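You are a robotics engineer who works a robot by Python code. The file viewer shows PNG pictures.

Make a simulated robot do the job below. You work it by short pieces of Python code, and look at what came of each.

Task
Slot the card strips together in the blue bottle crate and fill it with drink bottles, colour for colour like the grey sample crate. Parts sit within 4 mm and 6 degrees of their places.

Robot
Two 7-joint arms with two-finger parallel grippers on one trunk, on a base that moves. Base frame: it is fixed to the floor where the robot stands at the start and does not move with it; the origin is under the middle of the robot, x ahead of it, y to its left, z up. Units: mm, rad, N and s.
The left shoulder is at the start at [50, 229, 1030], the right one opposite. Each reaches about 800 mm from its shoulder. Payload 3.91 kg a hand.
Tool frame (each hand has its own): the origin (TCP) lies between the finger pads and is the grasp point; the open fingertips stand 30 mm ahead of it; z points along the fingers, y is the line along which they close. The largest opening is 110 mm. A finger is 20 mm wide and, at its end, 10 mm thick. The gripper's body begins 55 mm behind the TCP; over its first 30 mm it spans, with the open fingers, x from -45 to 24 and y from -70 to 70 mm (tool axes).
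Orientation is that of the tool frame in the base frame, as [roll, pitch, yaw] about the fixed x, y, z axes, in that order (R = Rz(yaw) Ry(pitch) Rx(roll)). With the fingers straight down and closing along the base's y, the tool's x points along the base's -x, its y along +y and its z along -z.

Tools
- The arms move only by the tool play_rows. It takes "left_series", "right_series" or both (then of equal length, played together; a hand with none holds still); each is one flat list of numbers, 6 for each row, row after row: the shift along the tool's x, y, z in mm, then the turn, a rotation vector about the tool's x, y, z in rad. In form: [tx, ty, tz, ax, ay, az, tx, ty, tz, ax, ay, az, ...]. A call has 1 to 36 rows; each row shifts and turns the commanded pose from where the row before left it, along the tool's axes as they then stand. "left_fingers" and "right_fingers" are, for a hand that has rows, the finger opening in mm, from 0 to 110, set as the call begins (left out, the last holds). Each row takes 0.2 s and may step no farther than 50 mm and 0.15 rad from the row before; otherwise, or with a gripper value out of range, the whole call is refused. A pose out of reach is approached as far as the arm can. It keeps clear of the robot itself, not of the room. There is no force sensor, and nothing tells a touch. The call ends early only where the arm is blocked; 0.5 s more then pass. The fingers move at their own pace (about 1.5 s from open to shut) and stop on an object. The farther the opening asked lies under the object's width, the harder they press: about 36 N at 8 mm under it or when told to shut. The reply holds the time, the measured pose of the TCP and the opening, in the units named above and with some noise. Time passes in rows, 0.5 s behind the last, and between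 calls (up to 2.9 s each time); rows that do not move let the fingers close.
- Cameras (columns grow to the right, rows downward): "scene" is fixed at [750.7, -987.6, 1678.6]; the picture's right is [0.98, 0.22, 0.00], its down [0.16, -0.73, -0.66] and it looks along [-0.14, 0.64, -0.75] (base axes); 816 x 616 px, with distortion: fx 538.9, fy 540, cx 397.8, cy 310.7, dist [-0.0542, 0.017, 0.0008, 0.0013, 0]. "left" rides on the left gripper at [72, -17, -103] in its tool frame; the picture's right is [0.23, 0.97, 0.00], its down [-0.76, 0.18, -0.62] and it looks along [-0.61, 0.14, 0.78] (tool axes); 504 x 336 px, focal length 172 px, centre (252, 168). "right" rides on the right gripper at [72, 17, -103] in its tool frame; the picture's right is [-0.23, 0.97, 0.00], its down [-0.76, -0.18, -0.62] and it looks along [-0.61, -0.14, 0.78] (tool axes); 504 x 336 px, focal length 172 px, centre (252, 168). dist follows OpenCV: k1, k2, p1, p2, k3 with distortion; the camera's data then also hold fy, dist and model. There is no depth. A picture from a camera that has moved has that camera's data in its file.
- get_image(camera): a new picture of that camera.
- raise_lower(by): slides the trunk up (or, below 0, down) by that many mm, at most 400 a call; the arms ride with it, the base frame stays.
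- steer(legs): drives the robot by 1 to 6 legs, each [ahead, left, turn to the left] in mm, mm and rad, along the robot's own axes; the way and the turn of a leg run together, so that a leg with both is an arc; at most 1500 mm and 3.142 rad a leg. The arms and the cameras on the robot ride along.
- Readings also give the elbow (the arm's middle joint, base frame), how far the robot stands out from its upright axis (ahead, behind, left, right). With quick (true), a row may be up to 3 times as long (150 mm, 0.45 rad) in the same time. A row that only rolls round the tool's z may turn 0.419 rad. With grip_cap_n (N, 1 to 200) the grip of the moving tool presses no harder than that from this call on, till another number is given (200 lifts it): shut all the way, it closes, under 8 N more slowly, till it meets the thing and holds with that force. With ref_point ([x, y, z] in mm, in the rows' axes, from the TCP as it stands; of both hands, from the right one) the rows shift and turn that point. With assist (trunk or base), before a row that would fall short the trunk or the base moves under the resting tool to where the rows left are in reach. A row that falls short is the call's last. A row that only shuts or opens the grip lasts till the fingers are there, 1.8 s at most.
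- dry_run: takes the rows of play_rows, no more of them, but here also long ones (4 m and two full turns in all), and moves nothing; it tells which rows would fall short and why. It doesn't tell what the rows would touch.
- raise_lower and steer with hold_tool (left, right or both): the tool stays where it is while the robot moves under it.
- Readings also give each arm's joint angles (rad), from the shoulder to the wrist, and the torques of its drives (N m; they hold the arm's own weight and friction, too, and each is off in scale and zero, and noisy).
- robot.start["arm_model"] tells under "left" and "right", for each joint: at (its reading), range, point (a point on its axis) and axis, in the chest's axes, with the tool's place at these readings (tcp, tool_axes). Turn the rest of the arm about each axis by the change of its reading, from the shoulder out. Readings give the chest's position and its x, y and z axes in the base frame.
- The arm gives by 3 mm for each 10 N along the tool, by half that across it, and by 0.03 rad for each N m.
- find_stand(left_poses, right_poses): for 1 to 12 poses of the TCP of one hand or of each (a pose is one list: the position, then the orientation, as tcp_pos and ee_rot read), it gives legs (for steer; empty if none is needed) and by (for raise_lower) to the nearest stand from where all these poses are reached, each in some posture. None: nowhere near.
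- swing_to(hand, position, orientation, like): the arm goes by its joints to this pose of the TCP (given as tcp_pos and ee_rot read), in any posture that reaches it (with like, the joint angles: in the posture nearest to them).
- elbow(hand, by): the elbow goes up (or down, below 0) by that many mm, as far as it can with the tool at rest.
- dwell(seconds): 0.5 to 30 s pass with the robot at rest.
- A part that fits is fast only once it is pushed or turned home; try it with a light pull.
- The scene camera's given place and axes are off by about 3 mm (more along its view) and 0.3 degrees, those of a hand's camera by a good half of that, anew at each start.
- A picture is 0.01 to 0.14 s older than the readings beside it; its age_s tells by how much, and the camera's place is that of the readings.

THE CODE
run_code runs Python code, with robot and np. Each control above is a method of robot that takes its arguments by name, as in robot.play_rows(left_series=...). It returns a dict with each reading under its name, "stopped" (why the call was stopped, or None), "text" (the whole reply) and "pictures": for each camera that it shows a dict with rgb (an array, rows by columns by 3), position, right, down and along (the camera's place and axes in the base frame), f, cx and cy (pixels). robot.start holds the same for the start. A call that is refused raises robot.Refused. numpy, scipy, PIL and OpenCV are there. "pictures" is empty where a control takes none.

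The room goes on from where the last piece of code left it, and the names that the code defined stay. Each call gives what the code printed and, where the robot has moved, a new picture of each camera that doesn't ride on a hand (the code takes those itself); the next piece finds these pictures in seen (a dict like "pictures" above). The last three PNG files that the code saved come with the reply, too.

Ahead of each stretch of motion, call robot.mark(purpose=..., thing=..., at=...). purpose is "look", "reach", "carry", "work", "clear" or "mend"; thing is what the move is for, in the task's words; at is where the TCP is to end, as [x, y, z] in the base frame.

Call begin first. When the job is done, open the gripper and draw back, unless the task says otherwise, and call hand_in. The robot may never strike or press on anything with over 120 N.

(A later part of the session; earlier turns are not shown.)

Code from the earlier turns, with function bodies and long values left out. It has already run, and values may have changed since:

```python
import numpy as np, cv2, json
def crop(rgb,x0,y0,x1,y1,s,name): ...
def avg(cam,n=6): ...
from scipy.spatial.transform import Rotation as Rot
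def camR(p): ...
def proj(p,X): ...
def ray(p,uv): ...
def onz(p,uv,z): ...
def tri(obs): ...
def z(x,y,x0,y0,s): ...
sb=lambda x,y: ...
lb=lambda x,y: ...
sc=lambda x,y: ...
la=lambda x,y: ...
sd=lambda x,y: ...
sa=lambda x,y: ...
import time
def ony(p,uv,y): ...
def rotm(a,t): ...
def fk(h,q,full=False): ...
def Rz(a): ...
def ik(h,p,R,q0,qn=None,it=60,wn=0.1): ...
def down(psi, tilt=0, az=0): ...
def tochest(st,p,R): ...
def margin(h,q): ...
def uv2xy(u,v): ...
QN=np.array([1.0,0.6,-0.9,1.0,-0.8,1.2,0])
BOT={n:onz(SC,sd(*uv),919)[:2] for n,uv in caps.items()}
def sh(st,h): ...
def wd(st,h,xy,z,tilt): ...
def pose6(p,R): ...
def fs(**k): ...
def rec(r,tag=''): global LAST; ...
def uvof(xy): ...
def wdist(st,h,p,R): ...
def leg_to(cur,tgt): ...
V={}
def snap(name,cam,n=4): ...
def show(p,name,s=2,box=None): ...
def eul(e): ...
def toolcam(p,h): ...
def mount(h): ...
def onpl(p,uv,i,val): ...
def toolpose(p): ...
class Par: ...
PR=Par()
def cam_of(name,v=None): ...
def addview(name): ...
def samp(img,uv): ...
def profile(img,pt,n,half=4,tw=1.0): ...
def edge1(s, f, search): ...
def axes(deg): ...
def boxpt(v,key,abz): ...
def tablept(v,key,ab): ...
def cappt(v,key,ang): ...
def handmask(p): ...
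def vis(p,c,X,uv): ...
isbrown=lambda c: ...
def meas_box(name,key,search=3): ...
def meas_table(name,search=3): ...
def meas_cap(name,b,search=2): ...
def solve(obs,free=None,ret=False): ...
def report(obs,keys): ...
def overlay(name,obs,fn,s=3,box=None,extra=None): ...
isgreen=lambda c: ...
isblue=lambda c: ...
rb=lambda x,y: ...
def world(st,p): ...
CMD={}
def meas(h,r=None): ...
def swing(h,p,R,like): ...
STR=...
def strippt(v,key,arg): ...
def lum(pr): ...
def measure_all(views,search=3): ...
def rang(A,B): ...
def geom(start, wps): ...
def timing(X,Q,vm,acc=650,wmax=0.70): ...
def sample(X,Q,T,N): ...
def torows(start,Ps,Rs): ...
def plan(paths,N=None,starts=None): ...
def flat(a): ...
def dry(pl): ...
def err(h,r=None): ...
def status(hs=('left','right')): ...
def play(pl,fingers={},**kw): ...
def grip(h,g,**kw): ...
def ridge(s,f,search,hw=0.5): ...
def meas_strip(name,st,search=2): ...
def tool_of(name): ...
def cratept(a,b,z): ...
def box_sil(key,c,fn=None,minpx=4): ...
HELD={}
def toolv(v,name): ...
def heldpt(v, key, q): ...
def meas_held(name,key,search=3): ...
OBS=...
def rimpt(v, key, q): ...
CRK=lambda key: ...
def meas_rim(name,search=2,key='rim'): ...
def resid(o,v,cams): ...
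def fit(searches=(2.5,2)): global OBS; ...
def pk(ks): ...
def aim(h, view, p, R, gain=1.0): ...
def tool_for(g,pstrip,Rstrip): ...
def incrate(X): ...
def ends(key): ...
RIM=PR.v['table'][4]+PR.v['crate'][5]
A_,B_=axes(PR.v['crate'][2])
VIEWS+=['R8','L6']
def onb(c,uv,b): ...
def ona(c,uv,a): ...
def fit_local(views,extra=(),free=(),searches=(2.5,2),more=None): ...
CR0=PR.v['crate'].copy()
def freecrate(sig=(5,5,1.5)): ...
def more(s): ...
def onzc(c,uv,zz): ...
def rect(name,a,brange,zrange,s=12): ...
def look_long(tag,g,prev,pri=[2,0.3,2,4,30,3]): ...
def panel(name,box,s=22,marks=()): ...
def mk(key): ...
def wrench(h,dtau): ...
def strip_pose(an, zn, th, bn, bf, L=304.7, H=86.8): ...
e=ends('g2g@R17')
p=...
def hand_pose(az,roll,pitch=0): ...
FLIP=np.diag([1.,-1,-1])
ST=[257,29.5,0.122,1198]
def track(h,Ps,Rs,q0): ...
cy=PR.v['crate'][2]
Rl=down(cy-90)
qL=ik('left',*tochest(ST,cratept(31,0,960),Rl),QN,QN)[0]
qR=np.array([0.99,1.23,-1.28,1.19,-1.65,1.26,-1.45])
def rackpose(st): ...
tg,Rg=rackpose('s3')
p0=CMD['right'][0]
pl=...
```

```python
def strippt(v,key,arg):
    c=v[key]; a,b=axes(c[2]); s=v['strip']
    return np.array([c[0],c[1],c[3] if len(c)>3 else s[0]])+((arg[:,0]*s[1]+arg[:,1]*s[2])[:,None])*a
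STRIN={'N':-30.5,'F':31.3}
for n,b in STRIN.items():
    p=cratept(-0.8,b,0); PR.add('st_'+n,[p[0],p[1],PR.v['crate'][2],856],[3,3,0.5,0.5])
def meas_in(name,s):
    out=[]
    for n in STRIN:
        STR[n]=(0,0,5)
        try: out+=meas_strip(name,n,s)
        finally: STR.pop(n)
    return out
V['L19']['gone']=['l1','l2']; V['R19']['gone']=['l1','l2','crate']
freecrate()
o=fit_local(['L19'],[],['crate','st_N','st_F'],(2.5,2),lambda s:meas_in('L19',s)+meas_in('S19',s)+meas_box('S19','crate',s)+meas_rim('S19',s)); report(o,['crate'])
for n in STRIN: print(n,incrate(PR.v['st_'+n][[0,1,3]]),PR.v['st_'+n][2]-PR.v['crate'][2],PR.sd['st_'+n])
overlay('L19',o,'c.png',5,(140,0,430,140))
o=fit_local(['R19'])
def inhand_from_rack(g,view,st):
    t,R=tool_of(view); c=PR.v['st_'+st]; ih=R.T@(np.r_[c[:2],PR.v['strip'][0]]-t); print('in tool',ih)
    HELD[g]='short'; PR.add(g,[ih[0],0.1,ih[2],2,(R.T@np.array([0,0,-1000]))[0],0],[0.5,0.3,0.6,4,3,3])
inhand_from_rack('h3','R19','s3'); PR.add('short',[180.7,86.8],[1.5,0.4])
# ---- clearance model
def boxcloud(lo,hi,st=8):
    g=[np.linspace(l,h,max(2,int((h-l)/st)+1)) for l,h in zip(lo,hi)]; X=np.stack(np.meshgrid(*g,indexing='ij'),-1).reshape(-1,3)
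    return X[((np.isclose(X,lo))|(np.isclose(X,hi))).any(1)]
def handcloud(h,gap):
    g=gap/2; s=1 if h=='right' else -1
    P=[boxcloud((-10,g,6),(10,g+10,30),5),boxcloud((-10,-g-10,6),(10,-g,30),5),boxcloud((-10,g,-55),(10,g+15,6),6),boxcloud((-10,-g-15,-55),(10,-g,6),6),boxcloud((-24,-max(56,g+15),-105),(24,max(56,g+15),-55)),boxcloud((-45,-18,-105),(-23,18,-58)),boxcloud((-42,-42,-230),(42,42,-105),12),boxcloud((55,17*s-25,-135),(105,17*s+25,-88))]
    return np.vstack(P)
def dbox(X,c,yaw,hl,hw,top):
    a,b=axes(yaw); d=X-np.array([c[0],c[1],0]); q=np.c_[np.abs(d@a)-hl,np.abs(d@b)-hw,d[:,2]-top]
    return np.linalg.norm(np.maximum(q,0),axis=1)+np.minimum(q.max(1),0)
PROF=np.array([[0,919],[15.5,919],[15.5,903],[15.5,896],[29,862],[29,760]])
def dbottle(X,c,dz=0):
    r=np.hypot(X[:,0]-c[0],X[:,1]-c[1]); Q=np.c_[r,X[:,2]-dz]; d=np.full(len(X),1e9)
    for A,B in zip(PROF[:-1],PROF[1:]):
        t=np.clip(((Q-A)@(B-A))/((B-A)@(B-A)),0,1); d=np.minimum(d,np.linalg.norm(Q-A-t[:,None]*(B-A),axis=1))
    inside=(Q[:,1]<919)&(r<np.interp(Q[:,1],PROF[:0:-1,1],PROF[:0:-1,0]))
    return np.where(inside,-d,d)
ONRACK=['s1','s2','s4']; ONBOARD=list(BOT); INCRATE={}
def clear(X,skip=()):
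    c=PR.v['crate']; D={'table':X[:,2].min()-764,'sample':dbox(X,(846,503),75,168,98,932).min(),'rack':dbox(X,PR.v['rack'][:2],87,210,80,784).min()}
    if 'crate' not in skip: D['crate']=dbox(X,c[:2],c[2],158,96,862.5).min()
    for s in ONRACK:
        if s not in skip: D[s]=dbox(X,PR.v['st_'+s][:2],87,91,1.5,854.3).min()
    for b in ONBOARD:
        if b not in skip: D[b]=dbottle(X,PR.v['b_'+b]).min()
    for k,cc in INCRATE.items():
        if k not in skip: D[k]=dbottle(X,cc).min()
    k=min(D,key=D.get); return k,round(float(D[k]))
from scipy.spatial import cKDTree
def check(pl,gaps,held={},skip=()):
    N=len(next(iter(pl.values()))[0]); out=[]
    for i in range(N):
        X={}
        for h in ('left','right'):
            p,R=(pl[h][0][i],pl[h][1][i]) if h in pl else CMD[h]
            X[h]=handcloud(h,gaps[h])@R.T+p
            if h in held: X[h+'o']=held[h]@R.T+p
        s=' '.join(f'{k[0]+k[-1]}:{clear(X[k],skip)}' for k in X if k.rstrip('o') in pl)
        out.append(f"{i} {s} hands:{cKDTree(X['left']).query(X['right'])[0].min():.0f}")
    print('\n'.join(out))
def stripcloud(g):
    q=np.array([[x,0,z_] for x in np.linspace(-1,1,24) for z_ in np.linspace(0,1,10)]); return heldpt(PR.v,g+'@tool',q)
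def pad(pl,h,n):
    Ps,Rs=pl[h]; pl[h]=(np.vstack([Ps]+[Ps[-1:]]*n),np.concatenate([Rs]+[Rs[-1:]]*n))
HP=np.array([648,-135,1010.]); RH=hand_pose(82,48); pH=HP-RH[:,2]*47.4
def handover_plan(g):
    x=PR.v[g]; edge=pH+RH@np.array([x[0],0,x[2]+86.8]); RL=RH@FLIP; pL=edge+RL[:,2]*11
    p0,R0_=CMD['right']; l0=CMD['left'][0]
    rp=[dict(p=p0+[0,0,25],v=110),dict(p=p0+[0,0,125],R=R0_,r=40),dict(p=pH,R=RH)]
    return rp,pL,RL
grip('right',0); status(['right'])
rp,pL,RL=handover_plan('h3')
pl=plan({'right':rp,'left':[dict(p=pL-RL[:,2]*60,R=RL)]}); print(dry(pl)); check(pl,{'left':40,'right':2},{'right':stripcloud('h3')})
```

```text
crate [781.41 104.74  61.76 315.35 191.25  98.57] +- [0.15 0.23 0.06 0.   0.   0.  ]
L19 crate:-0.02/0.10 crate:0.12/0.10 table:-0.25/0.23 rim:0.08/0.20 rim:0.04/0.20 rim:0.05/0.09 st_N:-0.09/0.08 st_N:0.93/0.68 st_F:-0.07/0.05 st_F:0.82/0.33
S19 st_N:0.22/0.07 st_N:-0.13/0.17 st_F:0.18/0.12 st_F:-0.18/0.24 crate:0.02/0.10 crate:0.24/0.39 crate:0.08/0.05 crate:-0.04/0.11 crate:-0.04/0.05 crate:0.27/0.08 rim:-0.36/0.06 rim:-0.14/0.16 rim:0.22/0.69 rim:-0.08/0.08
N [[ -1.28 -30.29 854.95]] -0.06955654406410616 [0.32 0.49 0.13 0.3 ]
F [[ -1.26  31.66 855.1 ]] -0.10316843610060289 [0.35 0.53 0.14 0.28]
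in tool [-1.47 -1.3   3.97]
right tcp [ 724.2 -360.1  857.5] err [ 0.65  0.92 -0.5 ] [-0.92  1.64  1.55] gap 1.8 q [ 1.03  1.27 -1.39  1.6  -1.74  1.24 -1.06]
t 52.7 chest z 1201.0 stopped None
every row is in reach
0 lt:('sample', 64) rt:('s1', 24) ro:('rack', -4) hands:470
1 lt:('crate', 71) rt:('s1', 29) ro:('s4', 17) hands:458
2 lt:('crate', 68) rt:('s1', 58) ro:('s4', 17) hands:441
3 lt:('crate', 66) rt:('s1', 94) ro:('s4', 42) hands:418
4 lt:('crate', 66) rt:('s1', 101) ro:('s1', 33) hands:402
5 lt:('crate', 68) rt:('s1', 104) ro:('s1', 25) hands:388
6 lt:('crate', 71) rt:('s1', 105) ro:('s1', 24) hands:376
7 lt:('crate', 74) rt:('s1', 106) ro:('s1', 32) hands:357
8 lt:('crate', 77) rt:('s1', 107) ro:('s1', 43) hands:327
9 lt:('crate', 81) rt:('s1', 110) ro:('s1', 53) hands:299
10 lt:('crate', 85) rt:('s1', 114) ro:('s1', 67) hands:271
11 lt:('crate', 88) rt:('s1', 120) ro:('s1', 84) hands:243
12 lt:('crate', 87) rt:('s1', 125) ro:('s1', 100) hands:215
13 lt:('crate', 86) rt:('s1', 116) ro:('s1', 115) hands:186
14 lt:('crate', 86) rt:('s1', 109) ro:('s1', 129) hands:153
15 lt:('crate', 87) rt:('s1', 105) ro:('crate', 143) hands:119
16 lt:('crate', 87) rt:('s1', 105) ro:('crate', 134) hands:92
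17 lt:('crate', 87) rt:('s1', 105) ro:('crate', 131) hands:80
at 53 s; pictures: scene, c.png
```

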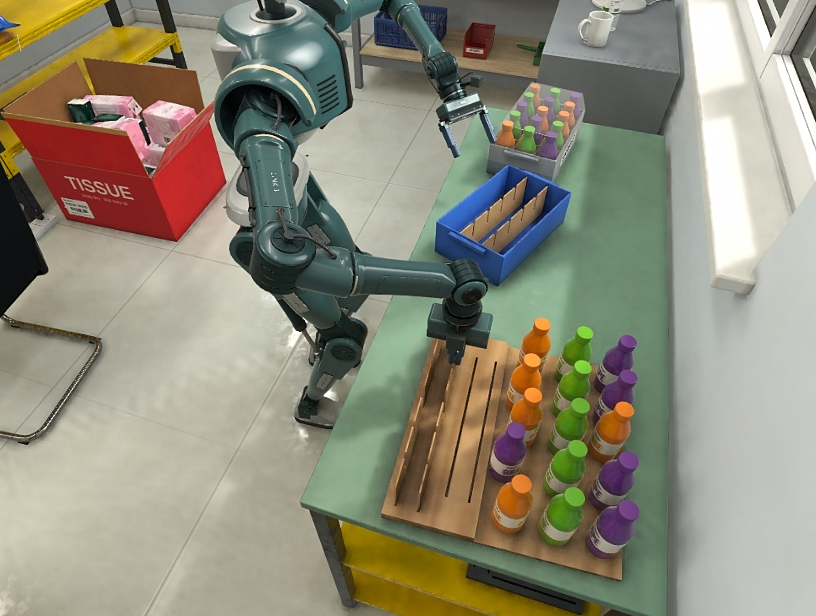

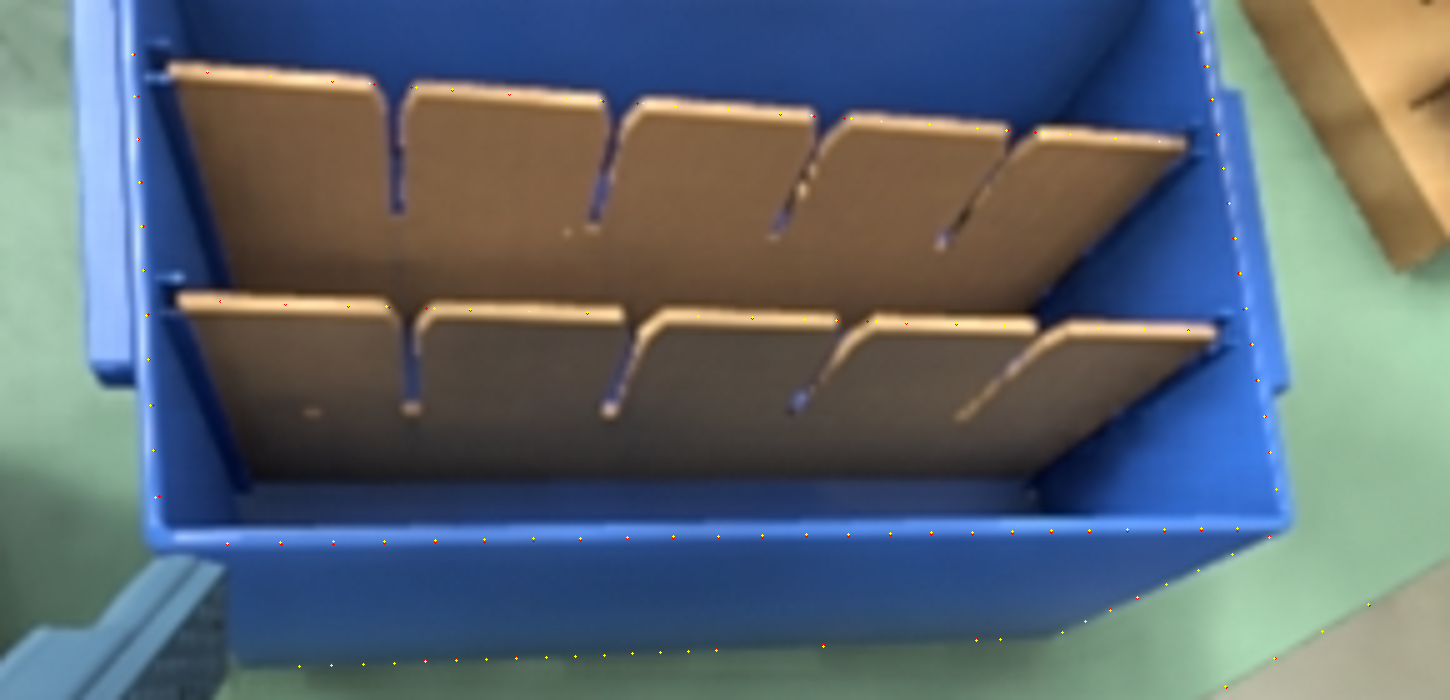

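```python
def handover_plan(g):
    x=PR.v[g]; edge=pH+RH@np.array([x[0],0,x[2]+86.8]); RL=RH@FLIP; pL=edge+RL[:,2]*11
    p0,R0_=CMD['right']
    rp=[dict(p=p0+[0,0,25],v=110),dict(p=p0+[0,0,138],R=R0_,r=40),dict(p=pH,R=RH)]
    return rp,pL,RL
rp,pL,RL=handover_plan('h3')
print(dry(plan({'right':rp,'left':[dict(p=pL-RL[:,2]*60,R=RL),dict(p=pL)]})))
pl=plan({'right':rp,'left':[dict(p=pL-RL[:,2]*60,R=RL)]})
robot.mark(purpose='carry',thing='short card strip',at=[float(x) for x in pH])
play(pl,{'left':30}); status()
snap('R20','right'); snap('L20','left'); snap('S20','scene')
show(V['R20'],'a.png',3,(0,0,504,260)); show(V['L20'],'b.png',3,(0,0,504,260)); show(V['S20'],'c.png',6,(360,110,560,290))
```

```text
every row is in reach
left tcp [ 661.2  -44.1 1008. ] err [ 1.42 -0.73 -1.02] [-1.78  2.31 -1.24] gap 30.2 q [ 0.9   0.35 -1.27  1.53 -0.62  0.75 -0.73]
right tcp [ 642.4 -183.2 1008.7] err [ 1.   -1.26 -1.3 ] [ 0.41  4.02 -1.51] gap 1.8 q [ 0.71  1.52 -1.34  1.91  0.17  0.98 -1.44]
t 56.7 chest z 1201.1 stopped None
at 57 s; pictures: scene, a.png, b.png, c.png
```

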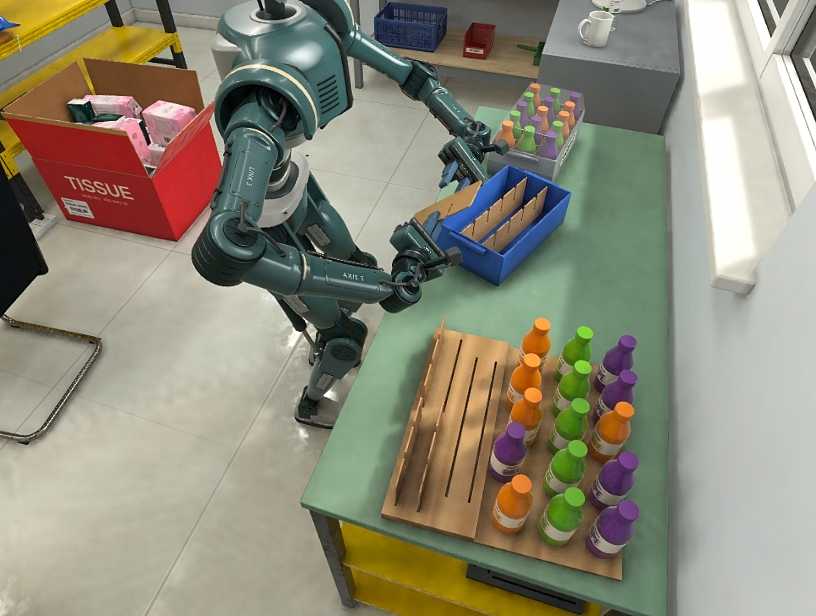

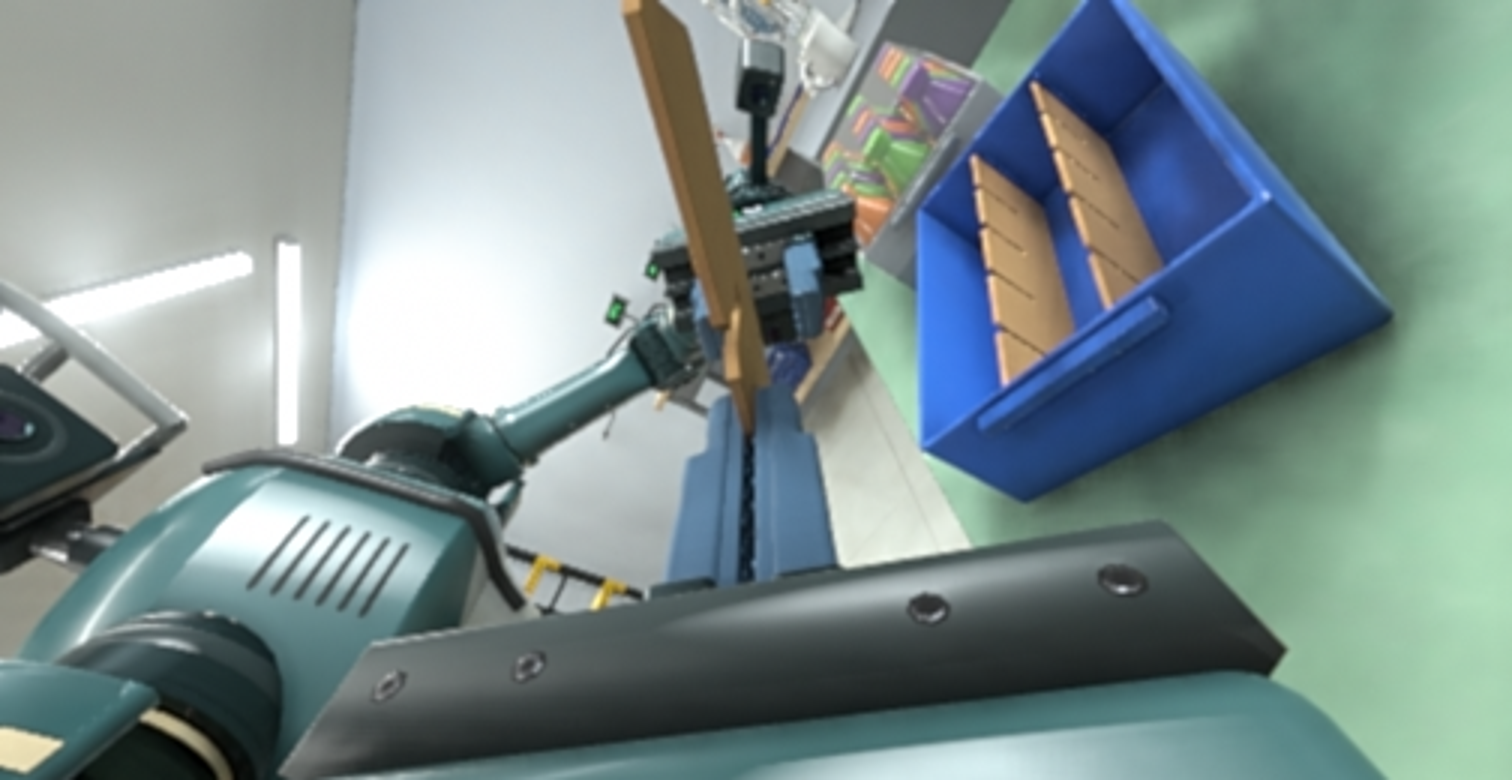

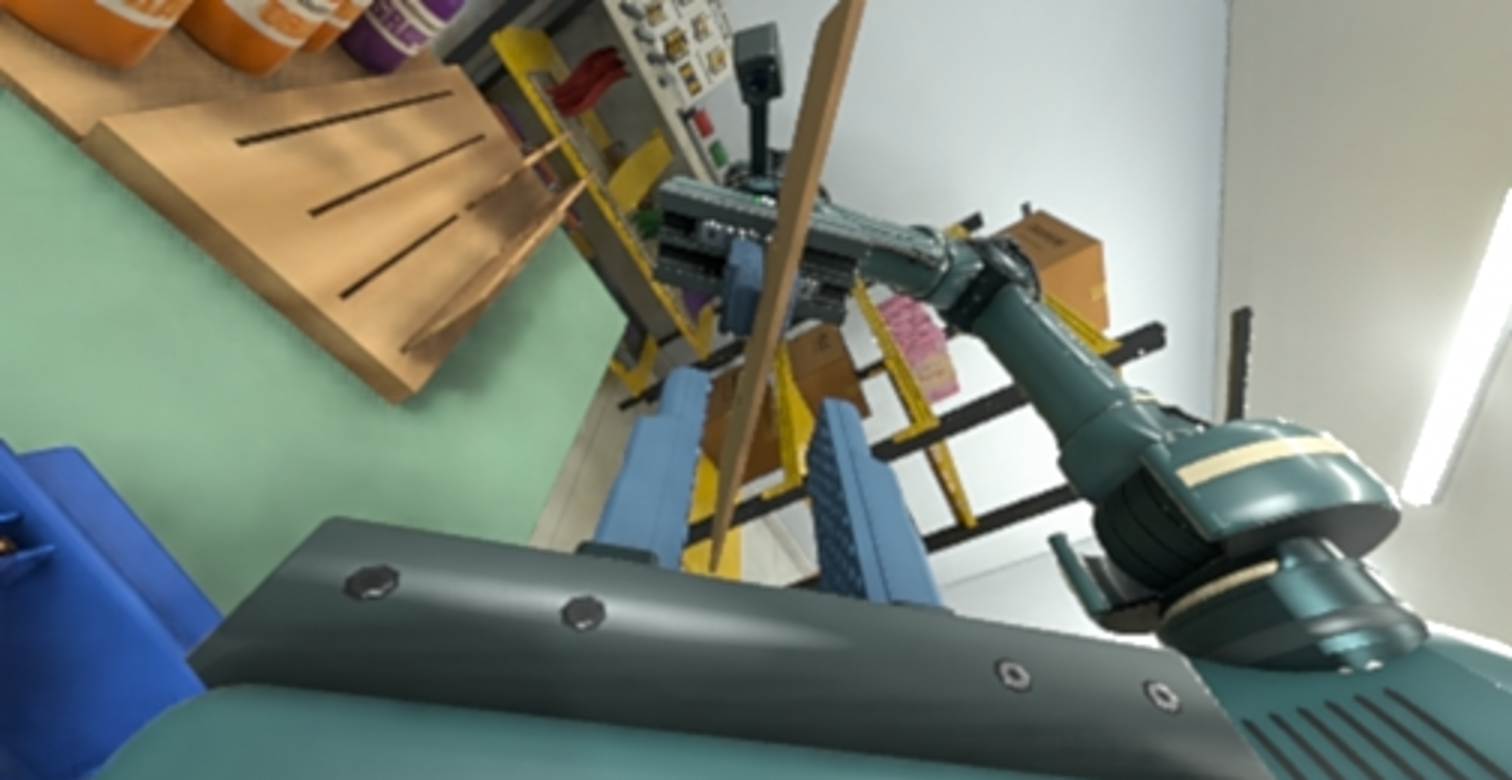

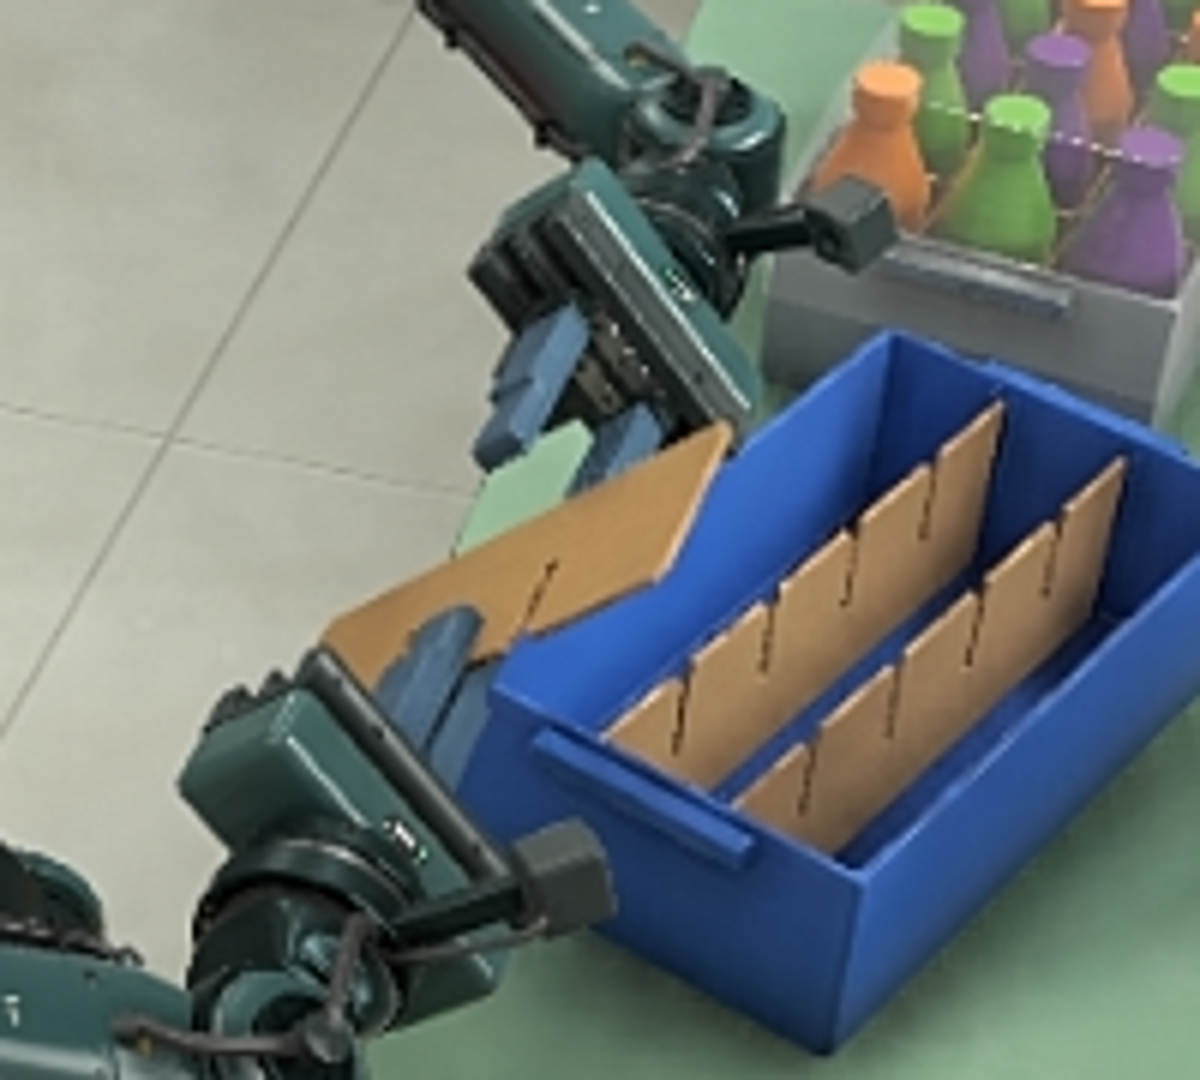

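```python
robot.mark(purpose='reach',thing='short card strip',at=[float(x) for x in pL])
play(plan({'left':[dict(p=pL,R=RL,v=120)]})); status()
def pair(tag):
    snap('R'+tag,'right'); snap('L'+tag,'left'); snap('S'+tag,'scene')
    for n in ('R'+tag,'L'+tag): V[n]['gone']=[s for s in ['l1','l2','s1','s2','s3','s4'] if s not in ONRACK]
pair('21')
grip('left',0); status()
pair('22')
def pass_on(hg,lg,tags):
    # the strip's place in the left hand from its place in the right hand
    xs=[]
    for tag in tags:
        tr,Rr=toolpose(V['R'+tag]); tl,Rl_=toolpose(V['L'+tag]); x=PR.v[hg]; Rs=Rr@Rot.from_rotvec(x[3:]/1000).as_matrix()
        edge=tr+Rr@x[:3]+Rs[:,2]*86.8; xs.append(np.r_[Rl_.T@(edge-tl),Rot.from_matrix(Rl_.T@Rs@FLIP).as_rotvec()*1000])
    print(np.array(xs)); x=np.mean(xs,0)
    HELD[lg]='short'; PR.add(lg,[x[0],0,x[2],0,x[4],0],[0.9,0.3,0.9,4,5,3])
pass_on('h3','k3',['21','22'])
show(V['L22'],'b.png',3,(0,0,504,260)); show(V['S22'],'c.png',6,(360,110,560,290))
```

```text
left tcp [ 651.2 -104.2 1010.2] err [-0.23 -1.41  1.18] [-2.65  1.42  0.09] gap 30.2 q [ 0.91  0.21 -1.32  1.48 -0.67  0.65 -0.7 ]
right tcp [ 642.6 -183.7 1009. ] err [ 1.2  -1.76 -1.  ] [-0.6   2.14 -1.18] gap 1.8 q [ 0.71  1.52 -1.34  1.91  0.17  0.98 -1.44]
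t 57.9 chest z 1201.1 stopped None
left tcp [ 650.4 -103.5 1008.9] err [-1.03 -0.71 -0.12] [0.29 1.01 3.76] gap 2.3 q [ 0.91  0.21 -1.32  1.48 -0.67  0.65 -0.7 ]
right tcp [ 641.3 -182.8 1010.1] err [-0.1  -0.86  0.1 ] [0.87 1.94 1.16] gap 1.8 q [ 0.71  1.52 -1.34  1.91  0.17  0.98 -1.44]
t 58.7 chest z 1201.1 stopped None
[[  0.24  -2.16 -10.97   2.9   -4.39  -0.21]
 [  0.96  -0.22 -10.52   1.8   -4.43  -0.05]]
at 59 s; pictures: scene, b.png, c.png
```

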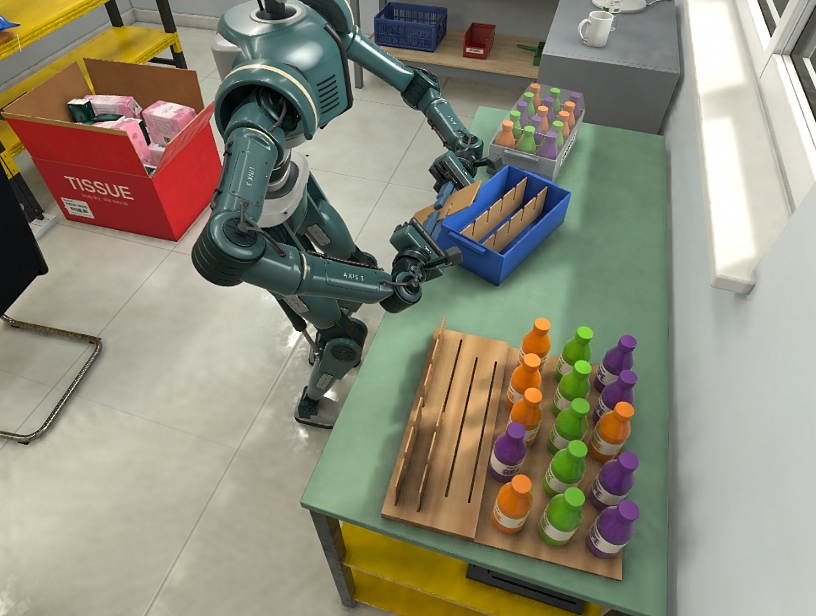

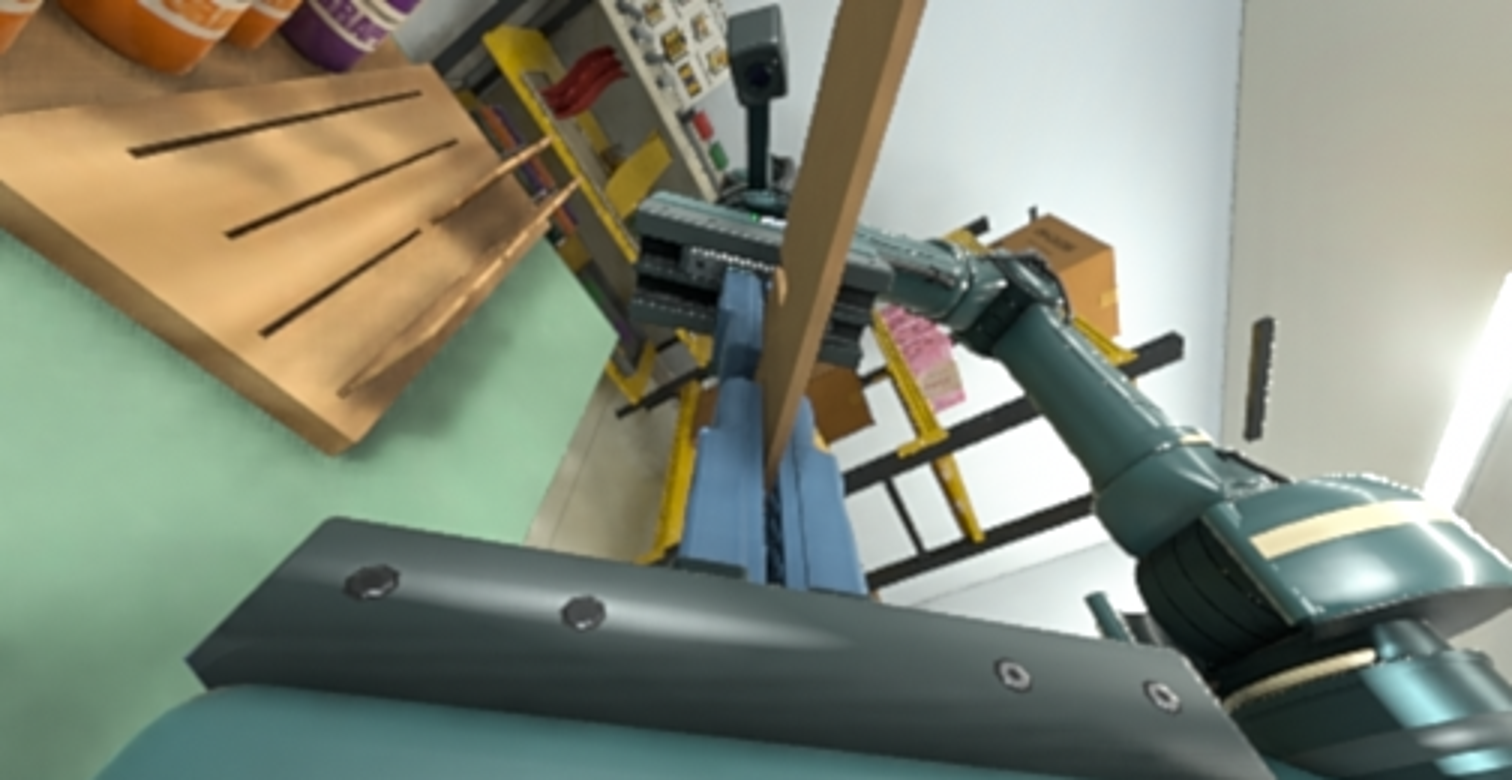

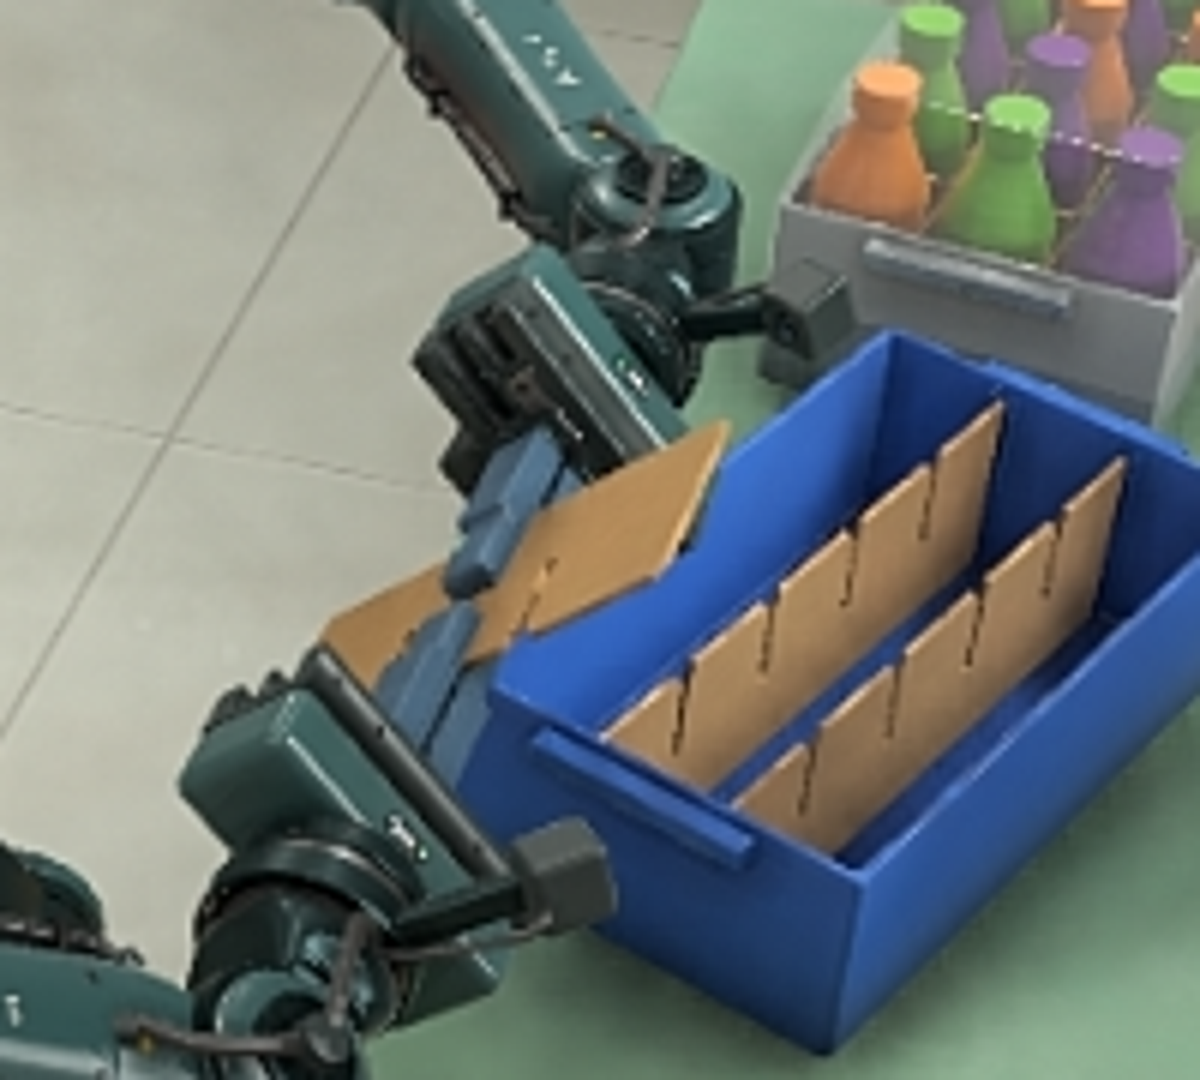

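```python
GA,GB,GY=-1.3,0.5,-0.08
def slot_target(g,a,zbot):
    return tool_for(g,cratept(a+GA,GB,zbot+86.8),down(PR.v['crate'][2]+GY-90))
def depart_plan(g,a,nxt):
    pl_,Rl_=CMD['left']; pr_,Rr_=CMD['right']
    p,R=slot_target(g,a,RIM+6)
    lp=[dict(p=pl_-Rl_[:,2]*35,R=Rl_,r=25),dict(p=p+[-10,-10,60],R=R,r=45),dict(p=p,v=140)]
    rp=[dict(p=pr_-Rr_[:,2]*35,R=Rr_,r=25)]
    if nxt:
        tg,Rg=rackpose(nxt); rp+=[dict(p=tg+[0,0,85],R=Rg,r=45),dict(p=tg+[0,0,18]),dict(p=tg,v=70)]
    return {'left':lp,'right':rp}
pl=plan(depart_plan('k3',93,'s1')); print(dry(pl)); check(pl,{'left':2,'right':24},{'left':stripcloud('k3')})
```

```text
every row is in reach
0 lt:('crate', 87) lo:('crate', 124) rt:('s1', 105) hands:45
1 lt:('crate', 89) lo:('crate', 104) rt:('s1', 102) hands:102
2 lt:('crate', 96) lo:('crate', 92) rt:('s1', 101) hands:142
3 lt:('crate', 103) lo:('crate', 88) rt:('s1', 103) hands:173
4 lt:('crate', 111) lo:('crate', 78) rt:('s1', 107) hands:202
5 lt:('crate', 118) lo:('crate', 63) rt:('s1', 102) hands:229
6 lt:('crate', 115) lo:('crate', 57) rt:('s1', 95) hands:256
7 lt:('crate', 113) lo:('crate', 54) rt:('s1', 89) hands:284
8 lt:('crate', 112) lo:('crate', 53) rt:('s1', 84) hands:313
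9 lt:('crate', 111) lo:('crate', 52) rt:('s1', 79) hands:325
10 lt:('crate', 110) lo:('crate', 53) rt:('s1', 75) hands:326
11 lt:('crate', 110) lo:('crate', 55) rt:('s1', 71) hands:331
12 lt:('crate', 110) lo:('crate', 58) rt:('s1', 67) hands:338
13 lt:('crate', 110) lo:('crate', 61) rt:('s1', 60) hands:348
14 lt:('crate', 103) lo:('crate', 57) rt:('s1', 38) hands:366
15 lt:('crate', 86) lo:('crate', 40) rt:('s1', 10) hands:383
16 lt:('crate', 63) lo:('crate', 17) rt:('s1', 10) hands:389
17 lt:('crate', 52) lo:('crate', 6) rt:('s1', 10) hands:391
at 59 s; pictures: scene
```

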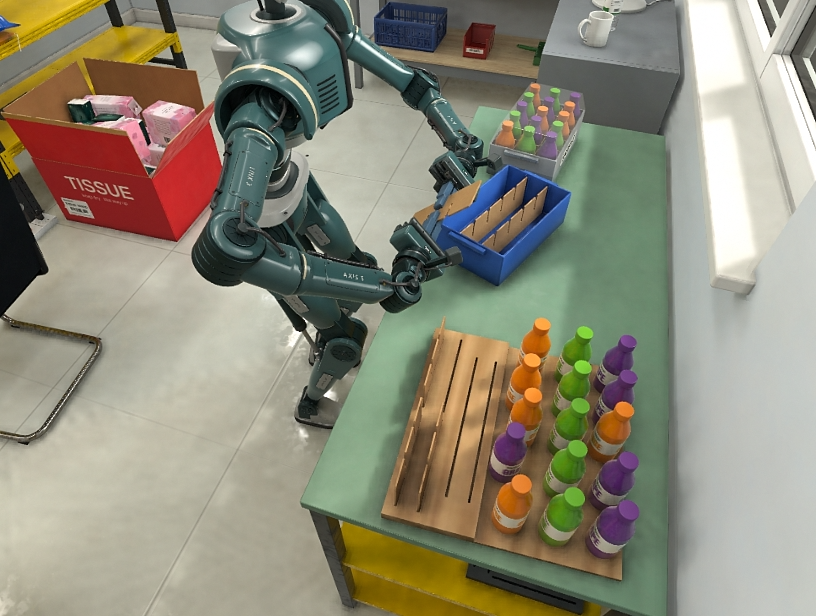

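```python
robot.mark(purpose='carry',thing='short card strip',at=[float(x) for x in slot_target('k3',93,769)[0]])
grip('right',24)
play(pl); status()
def look_short(tag,g,crate=True):
    pair(tag); Ln,Sn='L'+tag,'S'+tag
    fr=[g]
    if crate: freecrate(); fr+=['crate']
    more=lambda s: meas_box(Sn,'crate',s)+meas_rim(Sn,s)+meas_in(Ln,s)
    if not crate: fr+=[]
    o=fit_local([Ln],[(n,g+'@'+Ln) for n in (Ln,Sn)],fr,(3,2),more); pk([g]+(['crate'] if crate else [])); print(ends(g+'@'+Ln)); report(o,[])
    print(LAST['left_joint torques'])
    overlay(Ln,o,'a.png',3,(0,0,504,260)); overlay(Sn,o,'c.png',9,(450,120,585,250))
    return o
o=look_short('23','k3',False)
```

```text
left tcp [825.2 187.3 944.1] err [ 0.44  1.75 -0.29] [0.78 2.31 1.24] gap 2.3 q [ 1.67  0.16 -2.06  0.98 -1.21  1.24  0.12]
right tcp [ 684.9 -361.7  858.9] err [ 1.3  -2.78  0.9 ] [-0.18 -3.59  2.14] gap 23.8 q [ 0.8   1.38 -1.2   1.76 -1.79  1.22 -1.  ]
t 63.6 chest z 1204.7 stopped None
k3 [  3.35   0.2  -12.69  -5.13  -0.33   0.77] [0.35 0.23 0.33 2.77 3.69 2.29]
[[ 92.45 -88.31 870.18]
 [ 92.44  92.39 870.47]
 [ 92.95   1.91 957.12]]
L23 crate:0.22/0.09 crate:0.07/0.37 crate:-0.09/0.23 crate:-0.43/0.32 k3@L23:0.11/0.09 rim:0.31/0.66 rim:-0.24/0.17 rim:0.07/0.13 rim:0.16/0.37 st_N:-0.38/0.17 st_N:0.75/1.07 st_F:-0.54/0.16 st_F:0.39/0.86
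S23 k3@L23:-0.02/0.05 k3@L23:-0.28/0.05 k3@L23:-0.09/0.10 k3@L23:0.05/0.07 crate:0.03/0.06 crate:0.13/0.37 crate:0.07/0.05 crate:-0.02/0.08 crate:0.23/0.07 rim:-0.38/0.06 rim:-0.09/0.25 rim:-0.11/0.09
[17.24, -0.18, 4.4, -1.85, -0.01, -0.1, 0.1]
at 64 s; pictures: scene, a.png, c.png
```

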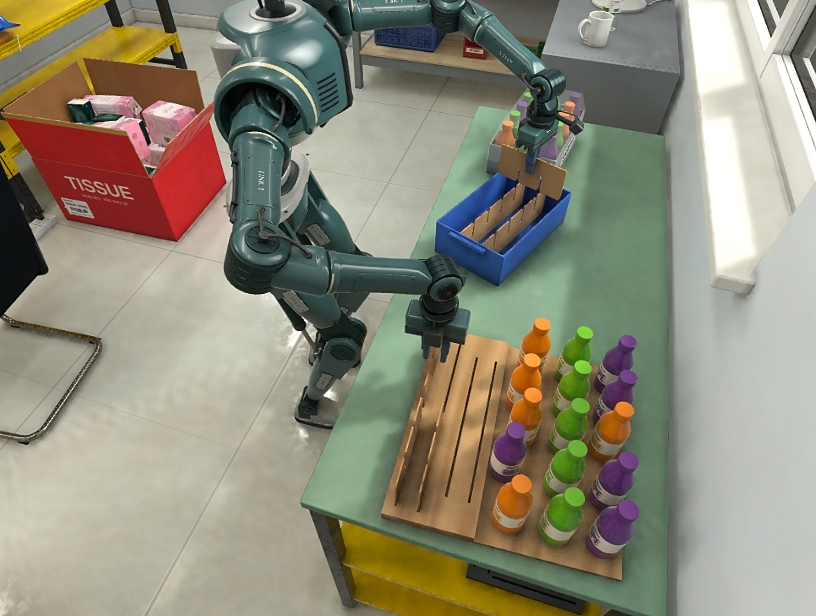

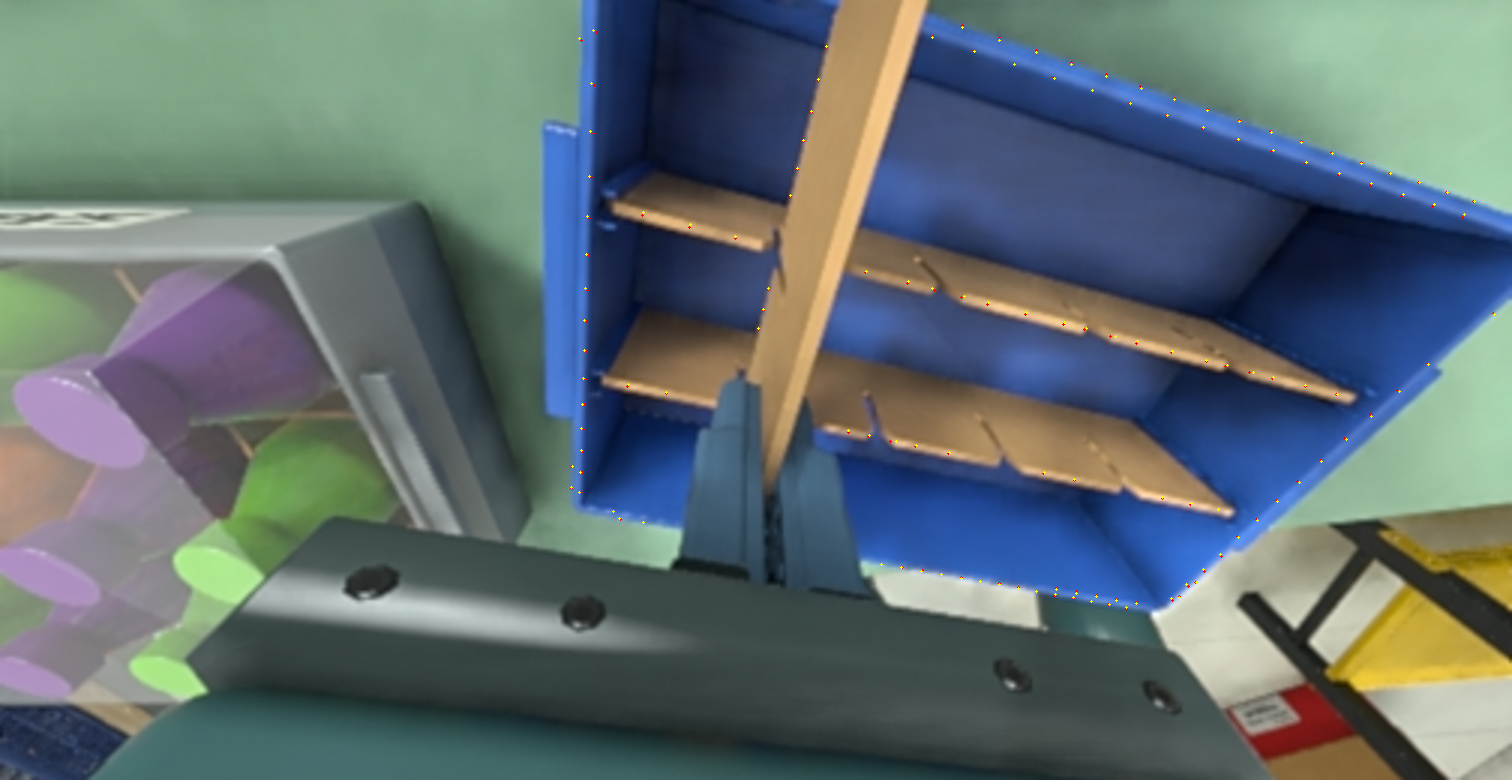

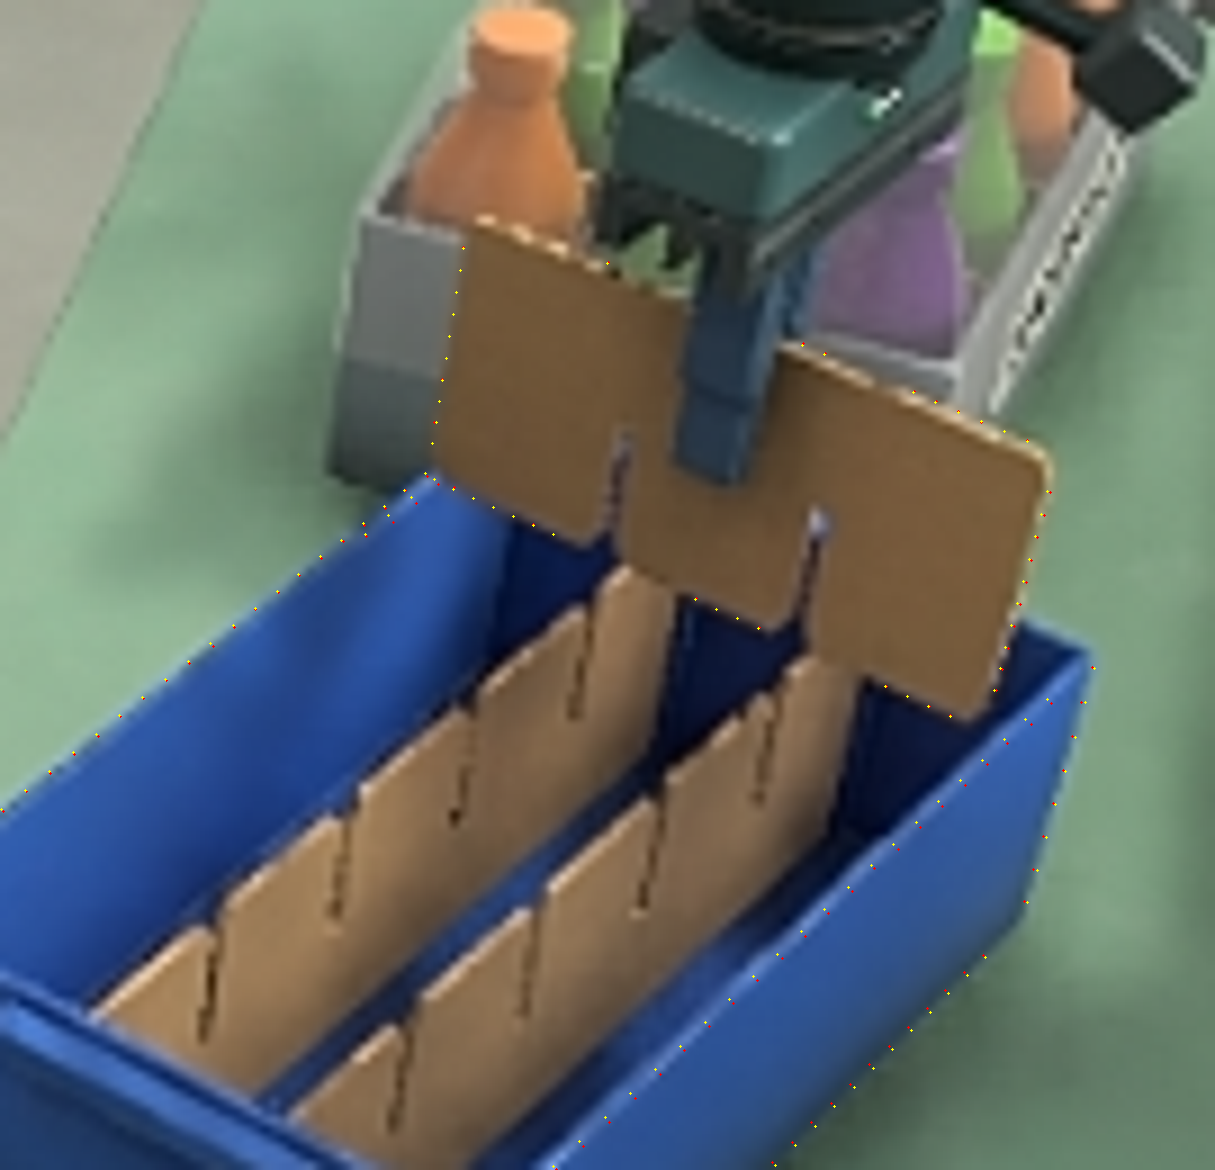

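```python
_boxpt=boxpt
def boxpt(v,key,abz):
    c=v[key]; d=v['crate'] if key.startswith('crate') else c; a,b=axes(c[2]); abz=np.atleast_2d(abz)
    return np.array([c[0],c[1],v['table'][4]])+abz[:,:1]*d[3]/2*a+abz[:,1:2]*d[4]/2*b+abz[:,2:3]*d[5]*np.array([0,0,1.])
OLD=[]
for o_ in OBS:
    o_=dict(o_)
    if o_['key']=='crate': o_['key']='crate0'; o_['fn']=boxpt
    if o_['key']=='rim': o_['key']='rim_crate0'
    OLD.append(o_)
PR.add('crate0',CR0[:3]); PR.pri.pop('crate',None)
def meas_new(s):
    o=[]
    for n in ['L19','L23','R20']: o+=measure_all([n],s)+meas_rim(n,s)+meas_in(n,s)
    for n in ['S19']: o+=meas_box(n,'crate',s)+meas_rim(n,s)+meas_in(n,s)
    o+=meas_held('L23','k3@L23',s)+meas_held('S23','k3@L23',s)+meas_held('S20','h3@R20',s)+meas_held('R20','h3@R20',s)+meas_held('L20','h3@R20',s)+measure_all(['R19'],s)
    # the slot mouths of the seated strips are rounded: keep only their centre lines from far views
    return [x for x in o if not(x['key'] in('st_N','st_F') and x['arg'][0,1]!=0 and x['view'][0]=='S')]
for n in ('R20','L20'): V[n]['gone']=['l1','l2','s3']; addview(n)
PR.pri['k3']=(PR.pri['k3'][0],np.array([3,0.3,3,4,10,3]))
keysused=lambda obs:None
FREE=[k for k in PR.v if not(k.startswith('g2') or (k.startswith('e_') and k[2:] not in set(VIEWS)|{'L19','L23','R20','L20','R19'}))]
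t=time.time()
NEW=meas_new(2.5); solve(OLD+NEW,FREE); print(time.time()-t)
pk(['crate','crate0','short','h3','k3','e_L23','m_left','m_right','m_scene','table']); print(ends('k3@L23'))
for n in STRIN: print(n,incrate(PR.v['st_'+n][[0,1,3]]),PR.v['st_'+n][2]-PR.v['crate'][2],PR.sd['st_'+n])
report(NEW,[])
sl=[heldpt(PR.v,'k3@L23',np.array([[s*x/90.35,-1,0],[s*x/90.35,-1,.5]])) for s in(-1,1) for x in (28.7,33.3)]
overlay('L23',NEW,'a.png',10,(220,30,330,140),sl); overlay('S23',[],'c.png',14,(490,135,575,215),sl)
```

```text
15.38265323638916
crate [781.79 104.68  61.66 315.43 191.79  98.74] [0.22 0.26 0.05 0.35 0.24 0.35]
crate0 [781.06 102.18  62.15] [0.2  0.19 0.04]
short [181.44  86.78] [0.52 0.32]
h3 [-1.24 -0.09  4.96  1.12 -0.15  1.33] [0.34 0.19 0.47 1.79 2.75 1.97]
k3 [  2.76   0.14 -12.76  -2.93  -1.92   0.6 ] [0.49 0.25 0.52 3.05 4.98 2.43]
e_L23 [-0.73  0.82  1.01 -0.55  0.39  0.37] [0.25 0.25 0.23 0.55 0.56 0.52]
m_left [ 0.43  0.7   2.26 -3.69  0.79  1.54] [0.31 0.37 0.36 0.83 0.66 0.54]
m_right [-0.13  1.29 -1.37 -1.68  3.39  1.92] [0.22 0.34 0.3  0.77 0.61 0.64]
m_scene [ 0.65 -4.28 -7.96  1.25  2.1  -1.95] [0.89 0.82 1.04 0.68 0.78 0.72]
table [ 503.17 -670.6    84.38 1452.37  762.99] [0.54 0.69 0.04 1.42 0.35]
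[[ 92.29 -88.79 870.26]
 [ 92.64  92.65 870.28]
 [ 92.76   1.93 957.05]]
N [[ -0.26 -30.76 854.62]] 0.07204013205571869 [0.3  0.39 0.1  0.28]
F [[ -0.88  31.19 854.76]] 0.02430962299307282 [0.29 0.38 0.08 0.27]
L19 crate:0.00/0.10 crate:0.04/0.13 table:-0.20/0.17 rim:0.06/0.19 rim:0.05/0.21 rim:-0.07/0.11 st_N:-0.05/0.08 st_N:0.65/0.26 st_F:0.02/0.04 st_F:0.51/0.23
L20 h3@R20:0.05/0.90 h3@R20:0.05/0.32 h3@R20:0.36/0.53
L23 crate:0.10/0.04 crate:-0.02/0.21 crate:0.04/0.23 crate:-0.14/0.16 rim:0.43/0.63 rim:-0.11/0.10 rim:-0.06/0.17 rim:-0.08/0.20 st_N:-0.11/0.10 st_N:0.46/0.45 st_F:-0.13/0.08 st_F:0.10/0.53 k3@L23:0.04/0.09
R19 table:0.26/0.31 st_s1:-0.01/0.07 st_s3:-0.07/0.15
R20 crate:0.41/0.15 crate:0.09/0.11 crate:0.11/0.17 crate:-0.16/0.23 crate:0.06/0.16 table:0.02/0.25 table:-0.22/0.78 rim:-0.24/0.24 rim:0.02/0.60 st_N:0.17/0.06 st_N:0.00/0.53 st_F:0.16/0.06 st_F:-0.03/0.59 h3@R20:0.09/0.23 h3@R20:0.07/0.18 h3@R20:0.34/0.47
S19 crate:-0.00/0.10 crate:0.16/0.39 crate:0.23/0.04 crate:-0.10/0.10 crate:-0.09/0.08 crate:0.35/0.08 rim:-0.31/0.06 rim:-0.09/0.18 rim:0.28/0.66 rim:0.17/0.09 st_N:0.32/0.08 st_F:0.27/0.13
S20 h3@R20:-0.19/0.35 h3@R20:-0.04/0.20 h3@R20:0.39/0.19
S23 k3@L23:0.02/0.04 k3@L23:0.00/0.05 k3@L23:-0.05/0.09 k3@L23:-0.05/0.06
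at 64 s; pictures: a.png, c.png
```

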